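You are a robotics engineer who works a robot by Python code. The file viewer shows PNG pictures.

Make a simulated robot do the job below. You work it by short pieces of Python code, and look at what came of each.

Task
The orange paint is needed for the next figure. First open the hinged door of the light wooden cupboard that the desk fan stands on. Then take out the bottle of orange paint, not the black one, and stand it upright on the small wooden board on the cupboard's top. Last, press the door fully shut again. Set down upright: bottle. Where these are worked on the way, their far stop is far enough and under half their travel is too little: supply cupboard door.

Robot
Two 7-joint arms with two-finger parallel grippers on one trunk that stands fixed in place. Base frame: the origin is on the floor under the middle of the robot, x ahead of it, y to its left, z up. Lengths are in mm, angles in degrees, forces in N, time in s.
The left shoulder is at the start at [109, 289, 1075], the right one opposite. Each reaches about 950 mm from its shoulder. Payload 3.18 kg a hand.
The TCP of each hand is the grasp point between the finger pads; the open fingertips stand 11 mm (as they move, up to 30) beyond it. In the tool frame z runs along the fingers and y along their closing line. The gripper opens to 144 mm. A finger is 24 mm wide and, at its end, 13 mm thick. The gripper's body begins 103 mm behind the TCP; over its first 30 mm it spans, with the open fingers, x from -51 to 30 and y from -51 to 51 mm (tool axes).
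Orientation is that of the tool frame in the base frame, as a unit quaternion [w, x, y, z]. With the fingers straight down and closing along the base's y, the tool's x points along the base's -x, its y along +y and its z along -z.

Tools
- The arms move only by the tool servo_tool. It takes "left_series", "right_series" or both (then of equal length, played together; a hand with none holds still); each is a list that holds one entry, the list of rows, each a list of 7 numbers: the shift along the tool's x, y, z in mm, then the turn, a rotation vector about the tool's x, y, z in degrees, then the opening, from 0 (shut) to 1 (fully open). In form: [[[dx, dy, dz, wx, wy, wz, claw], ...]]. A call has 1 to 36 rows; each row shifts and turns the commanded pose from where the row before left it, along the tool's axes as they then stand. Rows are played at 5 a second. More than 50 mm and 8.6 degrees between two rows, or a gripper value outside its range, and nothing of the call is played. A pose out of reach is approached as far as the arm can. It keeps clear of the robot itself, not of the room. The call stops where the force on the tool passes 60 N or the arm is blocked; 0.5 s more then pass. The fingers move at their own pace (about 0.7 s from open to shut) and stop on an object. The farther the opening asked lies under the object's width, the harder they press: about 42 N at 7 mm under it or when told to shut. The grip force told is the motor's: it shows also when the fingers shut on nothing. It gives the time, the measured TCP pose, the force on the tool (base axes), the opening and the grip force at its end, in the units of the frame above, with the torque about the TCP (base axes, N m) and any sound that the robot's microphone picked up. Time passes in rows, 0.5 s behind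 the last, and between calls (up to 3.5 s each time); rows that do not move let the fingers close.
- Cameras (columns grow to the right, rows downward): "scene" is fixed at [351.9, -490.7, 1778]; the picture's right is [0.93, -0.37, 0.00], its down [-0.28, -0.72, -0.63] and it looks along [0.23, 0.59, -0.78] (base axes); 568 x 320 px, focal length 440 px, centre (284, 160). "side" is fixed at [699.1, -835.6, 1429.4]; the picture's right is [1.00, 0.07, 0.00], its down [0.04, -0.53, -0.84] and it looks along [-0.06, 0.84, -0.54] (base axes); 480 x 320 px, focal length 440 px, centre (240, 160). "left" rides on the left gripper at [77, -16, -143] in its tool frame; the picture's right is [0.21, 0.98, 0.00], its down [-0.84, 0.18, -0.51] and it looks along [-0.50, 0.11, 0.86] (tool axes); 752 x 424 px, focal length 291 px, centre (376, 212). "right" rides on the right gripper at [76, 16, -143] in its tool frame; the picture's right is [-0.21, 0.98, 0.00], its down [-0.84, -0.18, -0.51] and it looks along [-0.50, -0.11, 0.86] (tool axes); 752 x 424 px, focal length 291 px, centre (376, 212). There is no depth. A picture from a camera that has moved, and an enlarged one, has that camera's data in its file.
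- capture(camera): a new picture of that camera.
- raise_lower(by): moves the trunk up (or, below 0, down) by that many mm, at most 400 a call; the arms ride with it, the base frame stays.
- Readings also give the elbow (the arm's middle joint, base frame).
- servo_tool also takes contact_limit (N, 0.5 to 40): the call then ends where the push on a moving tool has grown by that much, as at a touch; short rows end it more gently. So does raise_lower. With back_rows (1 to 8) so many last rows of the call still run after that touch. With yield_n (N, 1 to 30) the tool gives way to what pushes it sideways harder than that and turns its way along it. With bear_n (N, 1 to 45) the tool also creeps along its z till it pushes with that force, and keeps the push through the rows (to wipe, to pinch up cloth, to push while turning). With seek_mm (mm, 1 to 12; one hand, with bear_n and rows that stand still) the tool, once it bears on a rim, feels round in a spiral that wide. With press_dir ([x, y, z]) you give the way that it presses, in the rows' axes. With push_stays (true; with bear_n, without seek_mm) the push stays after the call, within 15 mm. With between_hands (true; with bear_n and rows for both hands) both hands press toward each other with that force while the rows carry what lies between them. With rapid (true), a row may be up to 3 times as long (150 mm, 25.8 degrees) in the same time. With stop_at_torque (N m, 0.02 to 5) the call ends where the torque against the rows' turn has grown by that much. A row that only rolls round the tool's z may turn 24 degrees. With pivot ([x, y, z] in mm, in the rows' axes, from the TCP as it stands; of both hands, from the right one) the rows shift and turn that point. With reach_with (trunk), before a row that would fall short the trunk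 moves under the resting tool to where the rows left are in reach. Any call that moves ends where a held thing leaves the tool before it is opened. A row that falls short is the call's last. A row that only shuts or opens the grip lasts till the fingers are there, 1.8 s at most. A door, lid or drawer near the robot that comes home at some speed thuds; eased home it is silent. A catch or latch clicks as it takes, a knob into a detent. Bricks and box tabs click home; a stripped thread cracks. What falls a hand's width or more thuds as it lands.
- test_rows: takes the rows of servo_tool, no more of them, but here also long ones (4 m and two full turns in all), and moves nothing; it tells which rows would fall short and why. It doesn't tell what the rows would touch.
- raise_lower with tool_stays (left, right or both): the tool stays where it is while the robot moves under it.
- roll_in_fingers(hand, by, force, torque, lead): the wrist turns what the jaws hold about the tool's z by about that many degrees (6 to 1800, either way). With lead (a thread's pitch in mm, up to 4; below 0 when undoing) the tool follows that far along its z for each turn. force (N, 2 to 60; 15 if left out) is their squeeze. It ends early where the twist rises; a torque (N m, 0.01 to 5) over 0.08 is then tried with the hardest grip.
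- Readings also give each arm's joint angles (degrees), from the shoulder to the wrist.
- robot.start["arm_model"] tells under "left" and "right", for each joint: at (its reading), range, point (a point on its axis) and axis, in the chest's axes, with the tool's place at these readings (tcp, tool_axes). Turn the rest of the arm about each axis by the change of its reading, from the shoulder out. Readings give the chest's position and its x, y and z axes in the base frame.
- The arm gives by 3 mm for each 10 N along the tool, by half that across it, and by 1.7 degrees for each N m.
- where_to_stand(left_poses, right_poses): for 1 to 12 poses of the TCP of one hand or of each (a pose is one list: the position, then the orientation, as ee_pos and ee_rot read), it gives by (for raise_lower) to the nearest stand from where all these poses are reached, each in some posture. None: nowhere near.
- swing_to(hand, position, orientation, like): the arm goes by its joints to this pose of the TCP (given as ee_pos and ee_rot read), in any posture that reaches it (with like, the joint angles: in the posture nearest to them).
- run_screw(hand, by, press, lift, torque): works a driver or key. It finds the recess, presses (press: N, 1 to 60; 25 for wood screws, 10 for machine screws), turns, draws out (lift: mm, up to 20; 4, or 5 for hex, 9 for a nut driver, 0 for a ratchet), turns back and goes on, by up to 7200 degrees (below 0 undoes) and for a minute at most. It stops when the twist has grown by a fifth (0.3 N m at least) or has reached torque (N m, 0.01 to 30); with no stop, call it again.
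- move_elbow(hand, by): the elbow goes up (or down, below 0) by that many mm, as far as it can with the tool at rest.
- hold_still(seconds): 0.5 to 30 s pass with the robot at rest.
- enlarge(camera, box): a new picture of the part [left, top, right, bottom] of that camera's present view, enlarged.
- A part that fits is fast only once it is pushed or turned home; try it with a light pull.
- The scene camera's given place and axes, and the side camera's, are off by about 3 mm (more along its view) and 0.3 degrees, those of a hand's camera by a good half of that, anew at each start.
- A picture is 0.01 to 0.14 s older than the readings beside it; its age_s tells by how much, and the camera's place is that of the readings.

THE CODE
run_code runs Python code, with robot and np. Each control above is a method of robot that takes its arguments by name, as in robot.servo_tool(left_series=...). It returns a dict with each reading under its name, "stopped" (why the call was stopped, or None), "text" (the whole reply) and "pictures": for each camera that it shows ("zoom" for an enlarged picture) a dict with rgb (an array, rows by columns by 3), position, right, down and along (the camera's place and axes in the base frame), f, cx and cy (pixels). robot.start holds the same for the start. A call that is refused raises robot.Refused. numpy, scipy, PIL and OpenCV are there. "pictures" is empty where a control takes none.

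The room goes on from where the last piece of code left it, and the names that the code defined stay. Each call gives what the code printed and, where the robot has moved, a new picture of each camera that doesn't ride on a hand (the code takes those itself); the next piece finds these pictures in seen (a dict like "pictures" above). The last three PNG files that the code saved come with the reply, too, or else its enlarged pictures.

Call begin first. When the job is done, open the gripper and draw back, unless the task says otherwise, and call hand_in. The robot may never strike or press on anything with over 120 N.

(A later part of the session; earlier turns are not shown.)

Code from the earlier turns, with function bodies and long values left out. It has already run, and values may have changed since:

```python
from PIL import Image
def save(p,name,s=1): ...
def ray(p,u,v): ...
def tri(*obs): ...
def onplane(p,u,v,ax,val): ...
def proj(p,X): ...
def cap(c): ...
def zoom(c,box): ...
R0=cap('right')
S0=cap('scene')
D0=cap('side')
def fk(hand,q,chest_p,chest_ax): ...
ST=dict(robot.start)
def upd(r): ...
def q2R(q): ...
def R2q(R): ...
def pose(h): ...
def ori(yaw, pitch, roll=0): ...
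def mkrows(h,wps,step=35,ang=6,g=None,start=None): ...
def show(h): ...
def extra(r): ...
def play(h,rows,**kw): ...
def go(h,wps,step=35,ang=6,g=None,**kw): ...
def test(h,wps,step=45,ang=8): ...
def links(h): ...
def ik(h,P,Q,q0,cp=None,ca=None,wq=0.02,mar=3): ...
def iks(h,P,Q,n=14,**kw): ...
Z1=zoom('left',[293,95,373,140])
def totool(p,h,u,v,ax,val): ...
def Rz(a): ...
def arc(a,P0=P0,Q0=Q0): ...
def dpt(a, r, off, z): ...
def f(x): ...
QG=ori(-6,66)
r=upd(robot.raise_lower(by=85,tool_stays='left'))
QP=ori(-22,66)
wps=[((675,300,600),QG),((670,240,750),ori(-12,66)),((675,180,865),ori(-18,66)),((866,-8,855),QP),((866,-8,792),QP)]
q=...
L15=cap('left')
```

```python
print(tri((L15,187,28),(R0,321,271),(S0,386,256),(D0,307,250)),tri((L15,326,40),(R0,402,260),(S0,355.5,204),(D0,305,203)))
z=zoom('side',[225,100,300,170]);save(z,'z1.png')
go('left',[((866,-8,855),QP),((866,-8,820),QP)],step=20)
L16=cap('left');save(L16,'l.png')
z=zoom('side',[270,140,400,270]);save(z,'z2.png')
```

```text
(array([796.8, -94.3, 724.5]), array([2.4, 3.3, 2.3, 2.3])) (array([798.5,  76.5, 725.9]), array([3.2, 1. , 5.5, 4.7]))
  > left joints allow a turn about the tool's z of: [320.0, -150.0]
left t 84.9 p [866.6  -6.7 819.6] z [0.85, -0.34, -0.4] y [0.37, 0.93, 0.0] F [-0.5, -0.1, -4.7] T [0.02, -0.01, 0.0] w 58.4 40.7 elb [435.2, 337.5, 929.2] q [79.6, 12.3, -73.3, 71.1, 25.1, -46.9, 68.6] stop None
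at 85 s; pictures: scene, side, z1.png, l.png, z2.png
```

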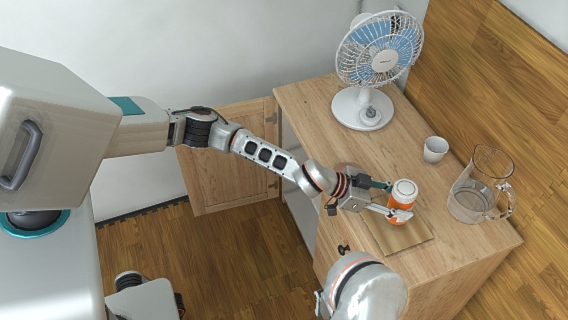

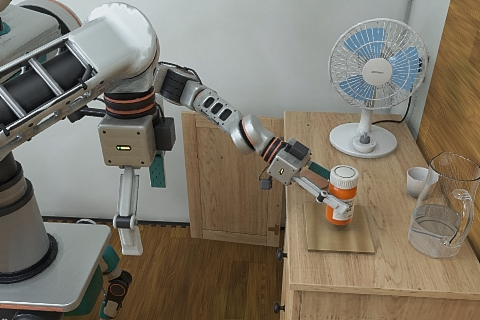

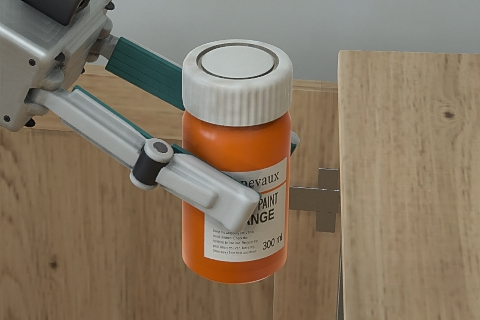

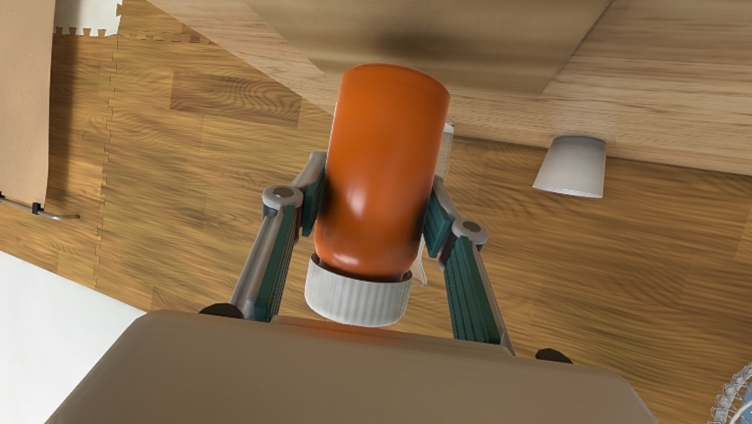

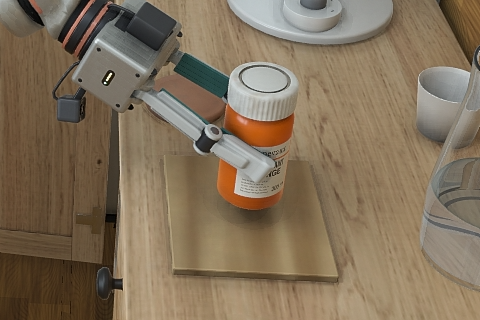

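```python
go('left',[((866,-8,802),QP)],step=6)
r=go('left',[((866,-8,780),QP)],step=1.5,contact_limit=4)
r=upd(robot.hold_still(seconds=0.8));show('left')
z=zoom('side',[270,140,400,270]);save(z,'z2.png');save(cap('left'),'l.png')
```

```text
> left joints allow a turn about the tool's z of: [320.0, -150.0]
left t 86.0 p [864.5 -10.2 801.8] z [0.84, -0.35, -0.41] y [0.38, 0.92, 0.0] F [0.8, 1.1, -3.6] T [0.02, 0.03, 0.0] w 58.4 40.8 elb [434.7, 334.6, 923.6] q [78.5, 11.7, -73.7, 69.3, 24.1, -45.0, 67.9] stop None
  > left joints allow a turn about the tool's z of: [320.0, -150.0]
  > stopped in row 8 (left hand): the force on the tool changed by as much as was asked; the commanded pose now lies on the row's line, as far along as the tool got
left t 88.1 p [864.   -9.2 795.2] z [0.85, -0.34, -0.41] y [0.38, 0.93, 0.0] F [0.9, -0.4, 2.0] T [-0.04, 0.08, -0.01] w 58.4 40.4 elb [428.8, 329.8, 918.2] q [77.5, 11.3, -73.1, 68.7, 22.1, -44.5, 68.6] stop stopped in row 8 (left hand): the force on the tool changed by as much as was asked; the commanded pose now lies on the row's line, as far along as the tool got
left t 88.9 p [864.   -9.2 795.2] z [0.85, -0.34, -0.41] y [0.37, 0.93, 0.0] F [-0.2, 0.0, 1.1] T [-0.01, 0.08, -0.02] w 58.4 41.2 elb [428.8, 329.8, 918.2] q [77.5, 11.3, -73.1, 68.7, 22.1, -44.6, 68.6] stop None
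at 89 s; pictures: scene, side, z2.png, l.png
```

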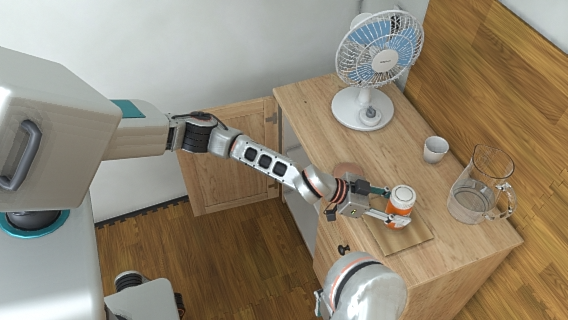

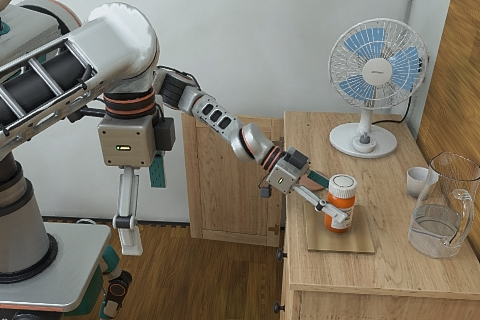

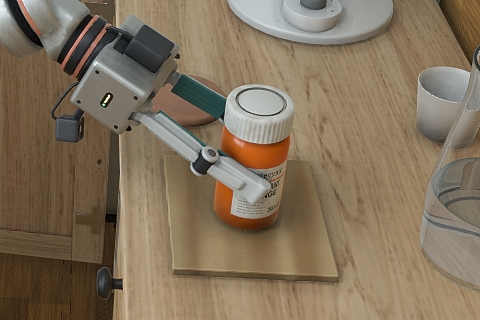

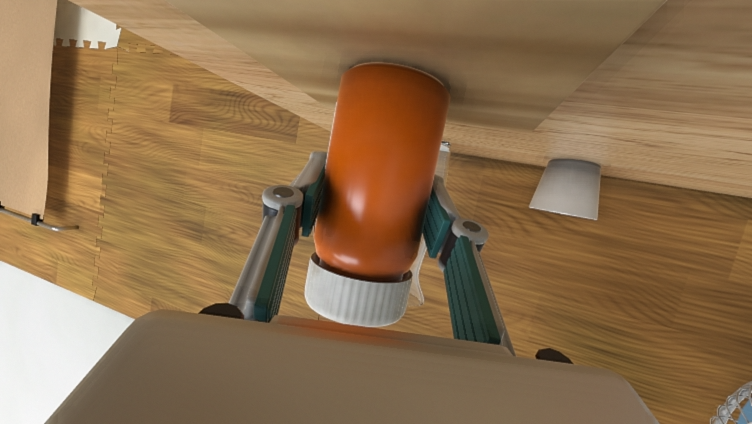

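```python
play('left',[[0,0,0,0,0,0,g/144] for g in (56,60,66,76,88,96,96)])
p,R=pose('left')
go('left',[(p-R[:,2]*110,R)],step=15)
z=zoom('side',[270,140,400,270]);save(z,'z2.png');L17=cap('left');save(L17,'l.png')
# plan for the door
wps2=[((620,280,870),ori(-8,40)),(dpt(95,345,7,790),ori(-5,10)),(dpt(95,345,7,690),ori(-5,10))]+[(dpt(a,345,7,690),ori(90-a,10)) for a in (80,65,50,40)]
test('left',wps2)
```

```text
> left joints allow a turn about the tool's z of: [320.0, -150.0]
left t 91.5 p [863.9  -9.1 795.5] z [0.85, -0.34, -0.41] y [0.37, 0.93, 0.0] F [0.1, 0.0, 0.3] T [0.02, 0.0, 0.02] w 96.1 0.3 elb [430.4, 331.0, 916.5] q [77.6, 11.3, -73.1, 68.7, 22.4, -44.7, 68.5] stop None
  > left joints allow a turn about the tool's z of: [330.0, -150.0]
left t 93.6 p [771.4  28.9 841.1] z [0.85, -0.34, -0.41] y [0.38, 0.93, 0.0] F [-0.2, -0.7, 0.5] T [0.02, -0.03, -0.01] w 96.1 0.5 elb [402.2, 408.3, 898.8] q [72.5, 23.9, -68.8, 98.6, 27.1, -64.5, 74.8] stop None
31 every row is in reach
at 94 s; pictures: scene, side, z2.png, l.png
```

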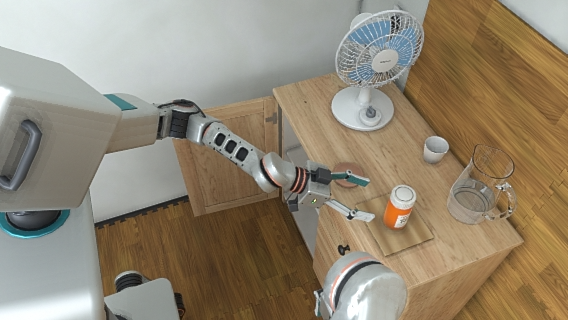

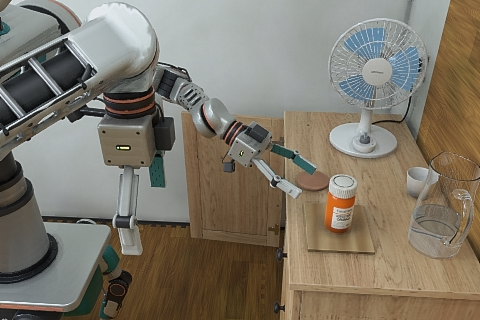

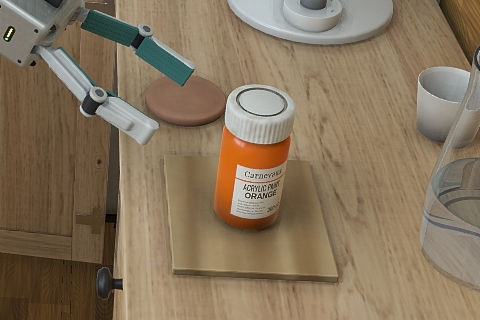

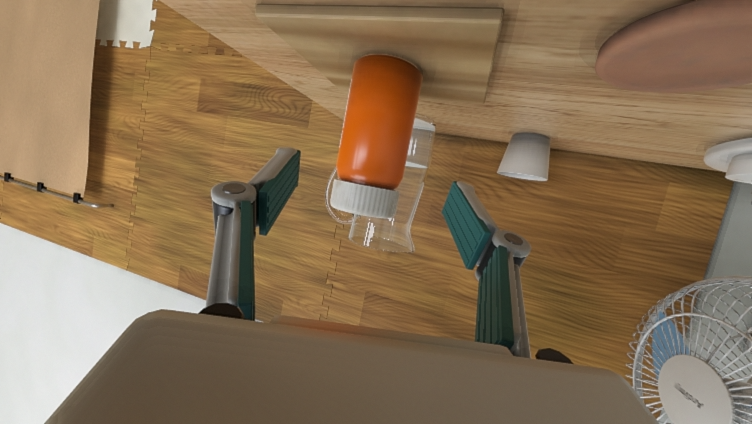

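```python
go('left',[((640,260,860),ori(-8,42)),(dpt(95,345,7,785),ori(-5,10))],step=28,g=0.42)
L18=cap('left');save(L18,'l.png')
print([proj(L18,dpt(95,r_,o_,689)) for r_,o_ in [(394,-2),(394,14),(200,-2),(200,14)]])
```

```text
> left joints allow a turn about the tool's z of: [190.0, -200.0]
left t 99.3 p [421.4 636.6 782.8] z [0.18, -0.02, -0.98] y [0.09, 1.0, -0.0] F [0.1, -0.3, -0.8] T [0.03, -0.01, -0.01] w 61.0 0.3 elb [56.3, 646.4, 1135.1] q [64.9, 106.5, -67.2, 111.2, 113.8, -70.8, 20.8] stop None
[array([409.3,  70.6]), array([387. ,  65.3]), array([361.7, 251.1]), array([347.7, 248.7])]
at 99 s; pictures: scene, side, l.png
```

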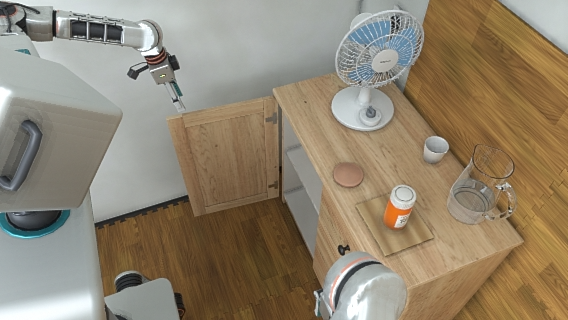

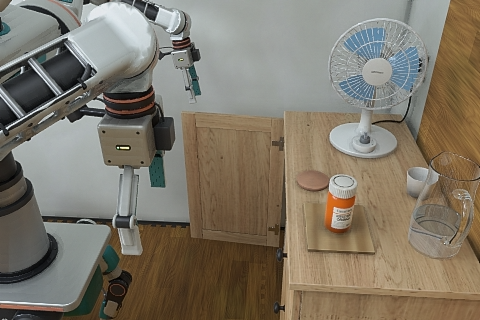

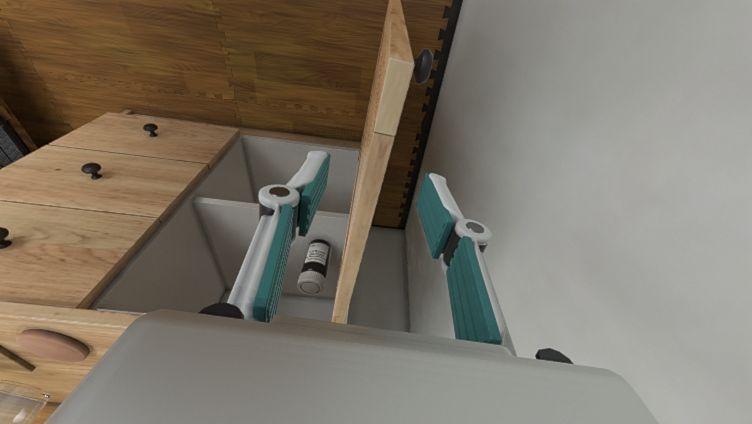

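```python
go('left',[(dpt(95,345,5,740),ori(-5,10))],step=15)
r=go('left',[(dpt(95,345,5,690),ori(-5,10))],step=10,contact_limit=6)
if not r['stopped']:
    play('left',[[0,0,0,0,0,0,0.2]]*2)
    w=[(dpt(a,345,7,690),ori(90-a,10)) for a in [94.5,93.5]+list(np.arange(92,33,-2.))+[33,32,31,30.4,30]]
    test('left',w)
    go('left',w,step=20)
save(cap('left'),'l.png')
```

```text
> left joints allow a turn about the tool's z of: [190.0, -150.0]
left t 100.4 p [422.4 640.2 738.2] z [0.16, -0.02, -0.99] y [0.09, 1.0, -0.0] F [0.5, -0.5, 0.5] T [0.0, 0.0, 0.02] w 61.0 0.1 elb [72.5, 650.2, 1126.0] q [62.5, 103.5, -70.7, 108.8, 109.2, -65.2, 19.4] stop None
  > left joints allow a turn about the tool's z of: [190.0, -150.0]
left t 102.8 p [421.  640.6 689. ] z [0.17, -0.02, -0.98] y [0.08, 1.0, -0.0] F [-0.2, 0.3, -0.3] T [-0.02, -0.03, -0.01] w 61.0 0.3 elb [86.7, 652.6, 1111.5] q [59.7, 100.2, -74.6, 106.4, 103.7, -57.1, 18.4] stop None
  > left joints allow a turn about the tool's z of: [190.0, -150.0]
left t 103.7 p [421.  640.5 688.9] z [0.18, -0.01, -0.98] y [0.08, 1.0, 0.0] F [0.6, 0.3, 0.1] T [0.0, 0.03, -0.01] w 28.7 0.0 elb [86.5, 652.9, 1111.7] q [59.6, 100.3, -74.7, 106.8, 102.6, -56.8, 19.2] stop None
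Traceback (most recent call last):
  File "code37", line 6, in <module>
    test('left',w)
    ~~~~^^^^^^^^^^
  File "code4", line 46, in test
    r=robot.test_rows(**{h+'_series':[rows]});print(len(rows),r['text'])
Refused: the rows must be a list of 1 to 36 entries
at 104 s; pictures: scene, side
```

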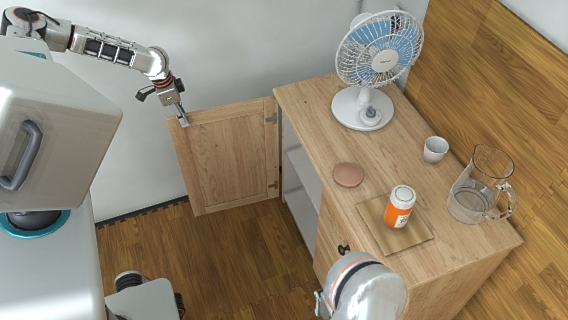

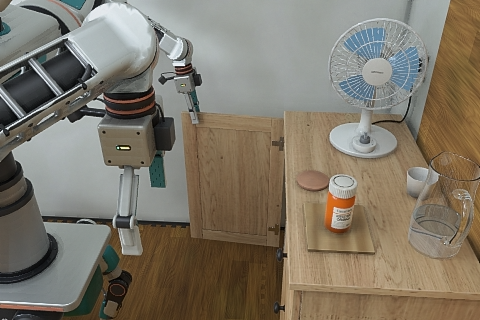

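```python
w=[(dpt(a,345,7,690),ori(90-a,10)) for a in [94.3,93]+list(np.arange(91,34,-2.))+[33.2,31.6,30.5,30]]
print(len(w));test('left',w)
go('left',w,step=20)
save(cap('left'),'l.png')
```

```text
35
35 every row is in reach
  > left joints allow a turn about the tool's z of: [320.0, -20.0]
left t 111.1 p [598.1 314.3 691.2] z [0.08, 0.15, -0.99] y [-0.86, 0.5, 0.0] F [0.1, -0.6, -0.4] T [0.02, 0.0, 0.03] w 28.7 0.1 elb [349.0, 526.3, 957.8] q [76.6, 45.4, -74.2, 100.9, 98.0, -113.1, 149.9] stop None
at 111 s; pictures: scene, side, l.png
```

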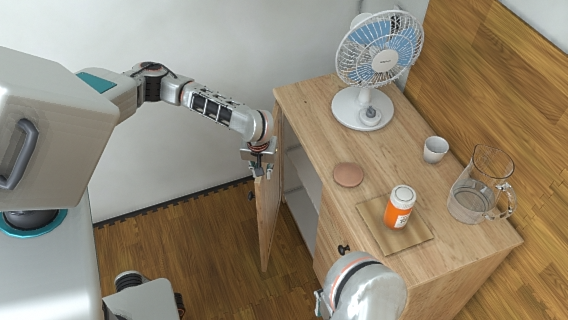

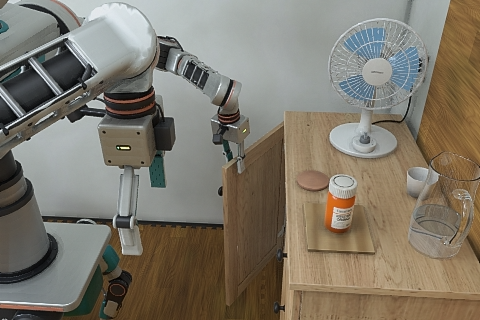

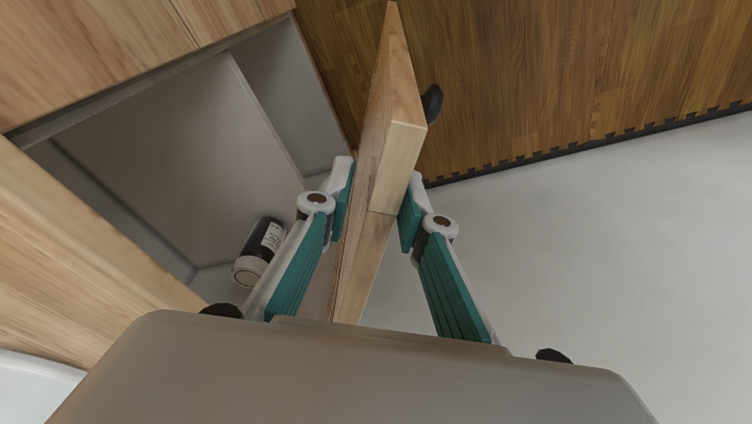

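```python
play('left',[[0,0,0,0,0,0,0.42]]*2)
p,R=pose('left')
go('left',[(p+[0,0,85],R)],step=20)
def push(a,off=-34,z=638): return (dpt(a,362,off,z),ori(-a*0.5,52))
w=[(dpt(31,362,-85,775),ori(-5,40)),push(31,-85,700),push(31,-65)]
test('left',w+[push(a) for a in (25,15,5,0)])
go('left',w[:1],step=25)
go('left',w[1:],step=20,g=0.0)
L19=cap('left');save(L19,'l.png')
```

```text
> left joints allow a turn about the tool's z of: [320.0, -20.0]
left t 111.9 p [598.1 314.3 691.1] z [0.08, 0.15, -0.99] y [-0.86, 0.5, 0.0] F [0.5, 0.1, 0.2] T [0.0, 0.02, -0.04] w 60.6 0.5 elb [349.0, 526.3, 957.8] q [76.5, 45.5, -74.2, 101.0, 98.0, -113.1, 149.9] stop None
  > left joints allow a turn about the tool's z of: [350.0, -20.0]
left t 113.4 p [599.  311.9 776.7] z [0.08, 0.15, -0.99] y [-0.86, 0.5, 0.0] F [-1.0, 0.6, 0.1] T [0.02, 0.0, -0.01] w 60.6 0.0 elb [362.8, 535.8, 1006.1] q [86.8, 47.4, -75.2, 104.8, 111.4, -121.7, 156.2] stop None
20 left hand would fall short: row 9 (row 9: joint 4 at its end (1 is at the shoulder); short by 4.0 mm and 2.0 degrees; another posture of the arm reaches the last pose; with reach_with the robot looks for a place from which the rows are in reach)
  > left hand out of reach, approached as far as the arm can: row 12 (row 12: joint 4 at its end (1 is at the shoulder); short by 4.0 mm and 2.0 degrees)
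  > left joints allow a turn about the tool's z of: [270.0, -80.0]
left t 116.3 p [509.6 348.3 773.6] z [0.63, -0.04, -0.78] y [0.06, 1.0, -0.01] F [-0.1, 0.2, 0.1] T [0.01, -0.01, -0.02] w 60.6 0.3 elb [180.2, 642.7, 1029.9] q [62.5, 80.2, -71.1, 143.3, 51.6, -76.7, 93.2] stop None
  > left joints allow a turn about the tool's z of: [300.0, -190.0]
left t 118.5 p [523.5 338.3 639.2] z [0.76, -0.2, -0.62] y [0.26, 0.96, 0.0] F [0.6, -0.3, 1.1] T [-0.02, 0.0, -0.01] w 0.0 32.8 elb [168.0, 629.2, 971.9] q [42.6, 73.7, -77.7, 124.6, -5.3, -45.5, 99.7] stop None
at 118 s; pictures: scene, side, l.png
```

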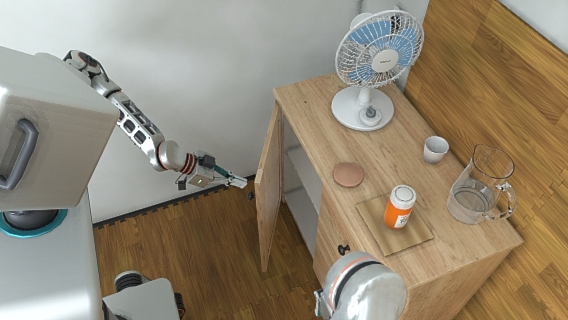

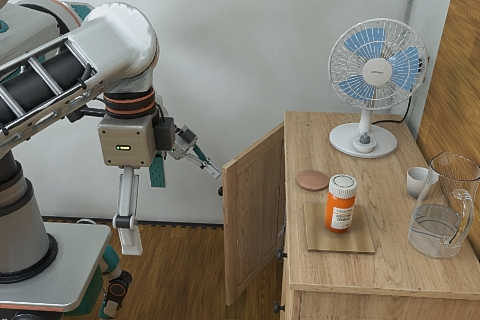

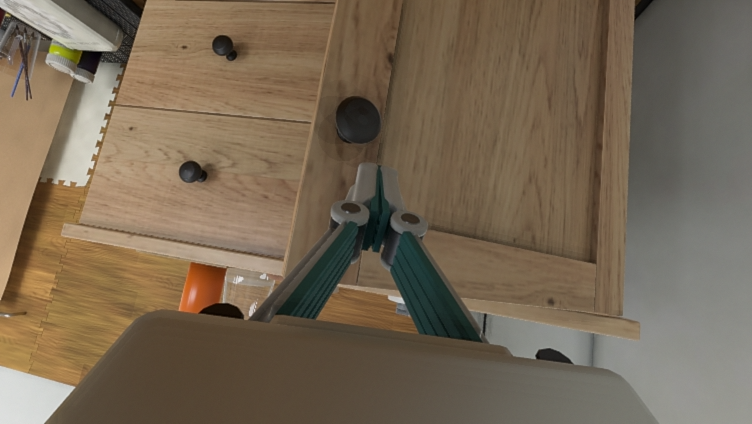

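```python
def push(a,off=-34,z=638): return (dpt(a,366,off,z),ori(-a*0.5,52))
w=[push(31,-50),push(31,-40),push(31,-34),push(30.3),push(29.4)]+[push(a) for a in np.arange(28,5,-1.5)]+[push(4.6),push(4)]
go('left',w,step=10)
L20=cap('left');save(L20,'l.png')
```

```text
> left joints allow a turn about the tool's z of: [320.0, -160.0]
  > heard: click
left t 123.9 p [705.  251.2 638.3] z [0.79, -0.03, -0.62] y [0.04, 1.0, -0.0] F [-0.7, -0.6, -0.4] T [-0.04, -0.01, 0.01] w 0.0 32.8 elb [310.4, 517.5, 880.8] q [60.1, 43.6, -76.3, 100.7, 20.6, -64.2, 94.5] stop None
at 124 s; pictures: scene, side, l.png
```

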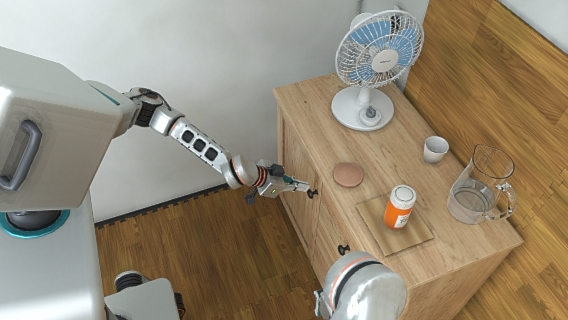

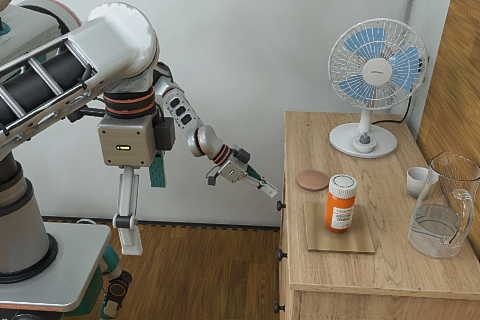

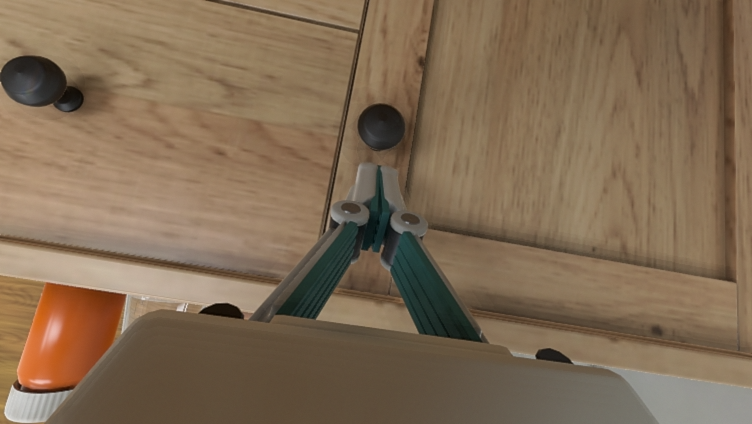

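```python
p,R=pose('left')
go('left',[((722,249,638),ori(0,52))],step=5,contact_limit=8)
r=go('left',[((745,249,638),ori(0,52))],step=1.5,contact_limit=10)
L21=cap('left')
p,R=pose('left')
go('left',[(p+[-25,0,5],R),((640,270,690),ori(0,45))],step=15)
play('left',[[0,0,0,0,0,0,1.0]])
L22=cap('left');save(L21,'z1.png');save(L22,'l.png')
print(proj(L22,[741,248,575.3]))
```

```text
> left joints allow a turn about the tool's z of: [320.0, -160.0]
left t 125.2 p [723.5 249.7 637.5] z [0.78, -0.0, -0.62] y [0.0, 1.0, -0.0] F [0.5, -0.1, 0.7] T [0.02, -0.01, -0.02] w 0.0 33.0 elb [322.7, 503.4, 876.2] q [60.7, 40.8, -75.2, 97.0, 21.5, -65.5, 94.7] stop None
  > left joints allow a turn about the tool's z of: [320.0, -160.0]
  > stopped in row 13 (left hand): the force on the tool changed by as much as was asked; the commanded pose now lies on the row's line, as far along as the tool got
left t 128.2 p [734.6 250.2 637.7] z [0.79, 0.0, -0.61] y [0.0, 1.0, 0.0] F [-1.4, 0.4, 0.2] T [0.02, 0.02, 0.01] w 0.0 35.0 elb [323.8, 499.9, 877.3] q [61.1, 39.8, -74.8, 94.9, 21.2, -64.4, 93.5] stop stopped in row 13 (left hand): the force on the tool changed by as much as was asked; the commanded pose now lies on the row's line, as far along as the tool got
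  > left joints allow a turn about the tool's z of: [310.0, -150.0]
left t 130.3 p [639.8 268.2 690.9] z [0.71, -0.0, -0.71] y [0.0, 1.0, -0.0] F [0.6, -0.2, -0.1] T [0.02, -0.06, 0.01] w 0.0 32.6 elb [287.9, 557.4, 910.2] q [60.0, 51.6, -71.7, 118.1, 37.6, -80.7, 95.8] stop None
  > left joints allow a turn about the tool's z of: [310.0, -150.0]
left t 131.7 p [640.3 268.5 691.2] z [0.71, -0.0, -0.71] y [0.0, 1.0, -0.0] F [-0.4, -0.5, -0.3] T [0.0, 0.01, 0.0] w 144.1 0.0 elb [287.9, 557.4, 910.2] q [60.0, 51.6, -71.7, 118.0, 37.7, -80.7, 95.8] stop None
[357.1 115.9]
at 132 s; pictures: scene, side, z1.png, l.png
```

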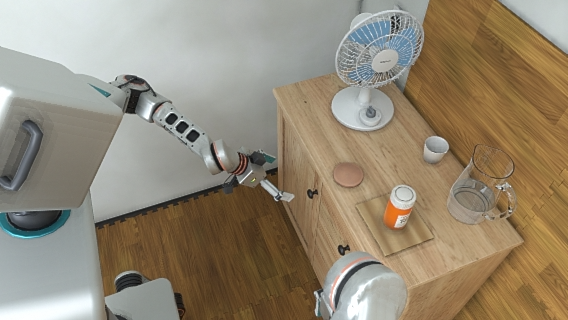

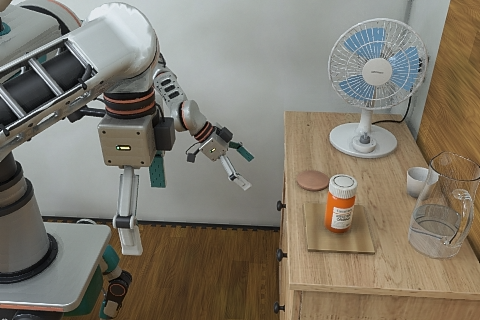

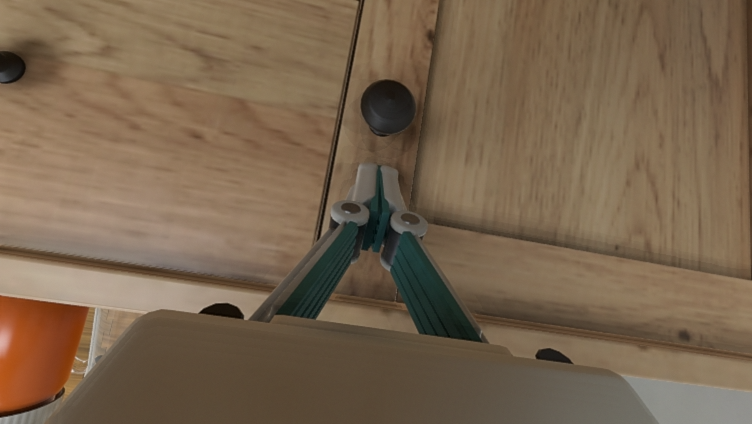

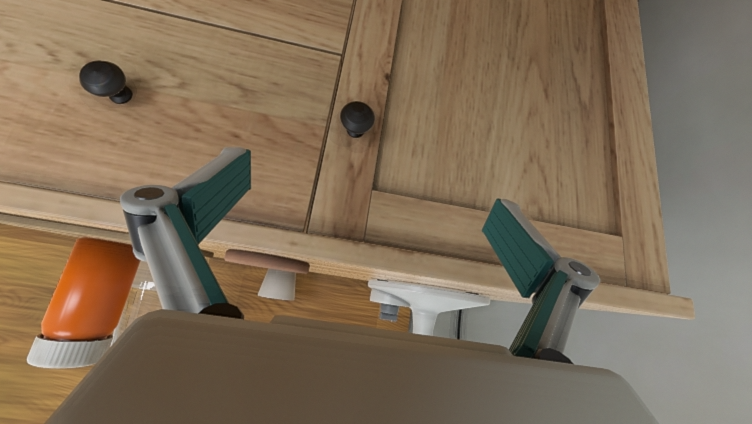

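```python
go('left',[((580.9,300.2,769.9),ori(0,35))],step=25)
r=upd(robot.hold_still(seconds=2));extra(r)
L23=cap('left')
Z3=zoom('left',[293,95,373,140])
print('knob before',proj(Z1,[741,248,575.3]),'now',proj(Z3,[741,248,575.3]))
im=np.concatenate([Z1['rgb'],Z3['rgb']],1);Image.fromarray(im.astype(np.uint8)).save('z1.png')
S9=cap('scene');D9=cap('side')
im=np.concatenate([np.concatenate([S0['rgb'],D0['rgb']],1),np.concatenate([S9['rgb'],D9['rgb']],1)],0);Image.fromarray(im.astype(np.uint8)).save('z2.png')
save(zoom('side',[260,140,400,280]),'z3.png')
```

```text
> left joints allow a turn about the tool's z of: [280.0, -80.0]
left t 133.3 p [580.3 301.7 769.2] z [0.57, 0.0, -0.82] y [-0.01, 1.0, 0.0] F [-0.2, -0.2, 0.0] T [-0.03, 0.02, -0.03] w 144.1 0.1 elb [271.6, 595.8, 968.4] q [68.2, 61.3, -67.4, 131.0, 65.9, -94.4, 96.9] stop None
knob before [387.5 214. ] now [375.8 212.2]
at 135 s; pictures: scene, side, z1.png, z2.png, z3.png
```

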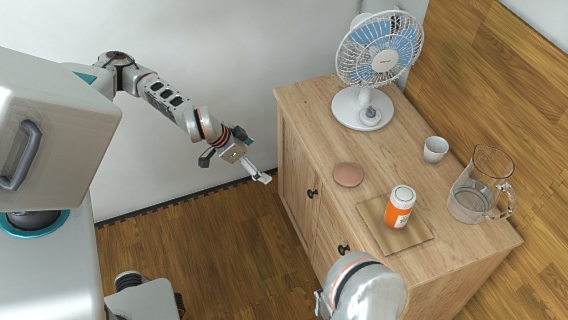

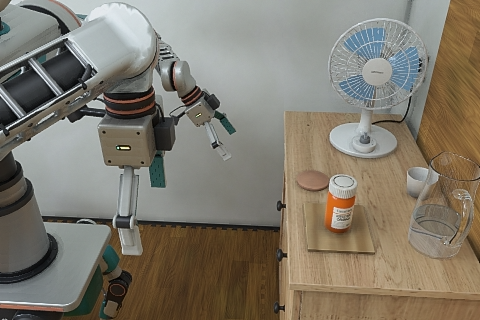

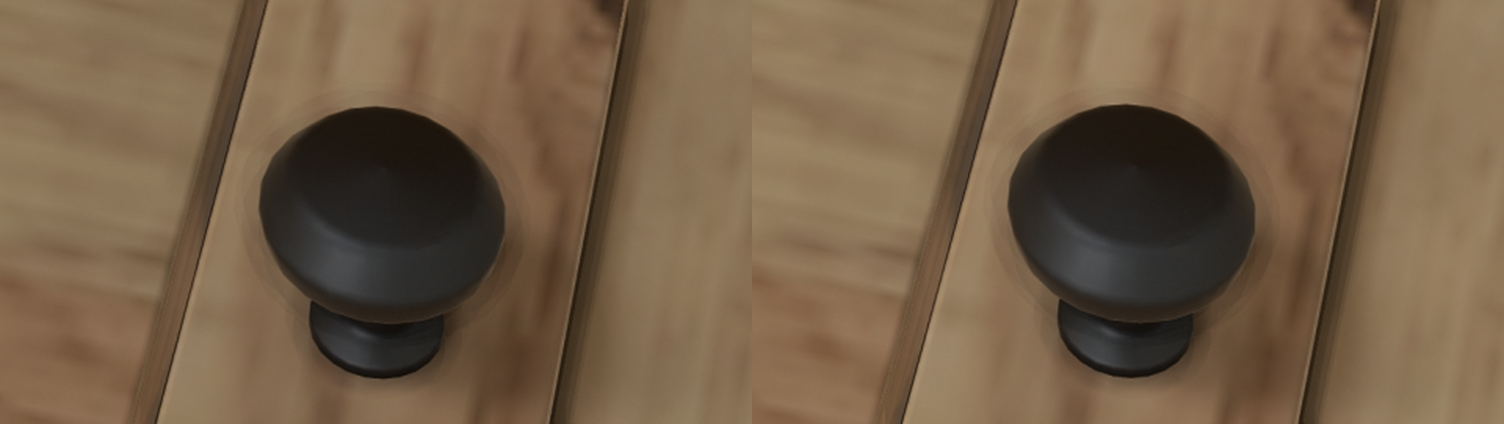

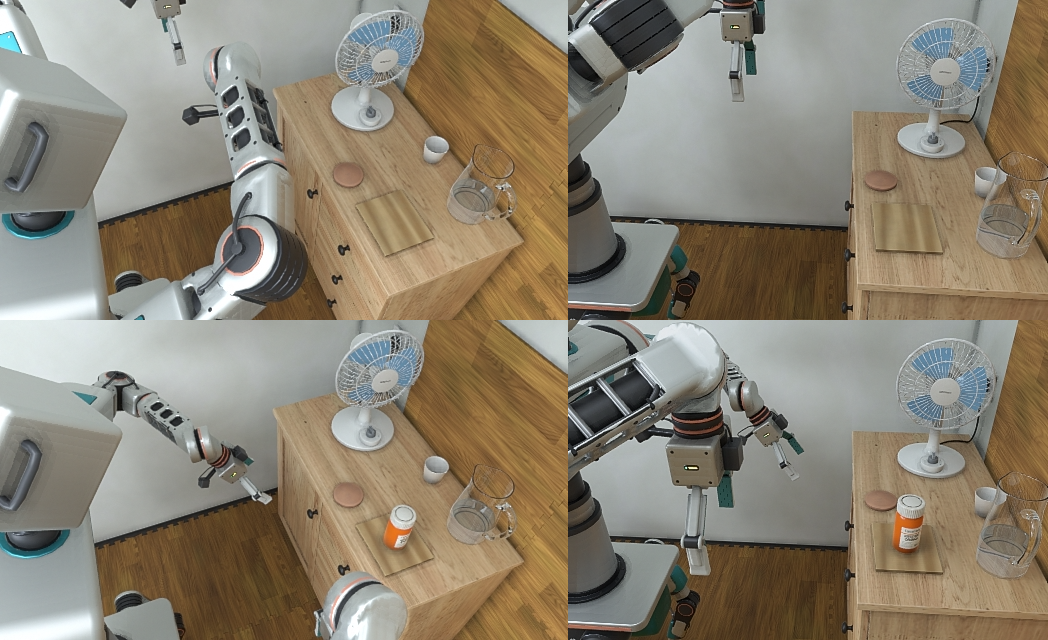

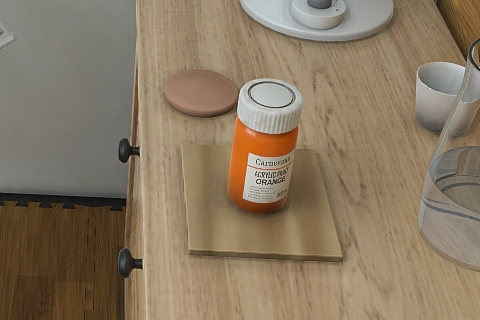

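Request:
hand_in()

```text
Handed in.
```

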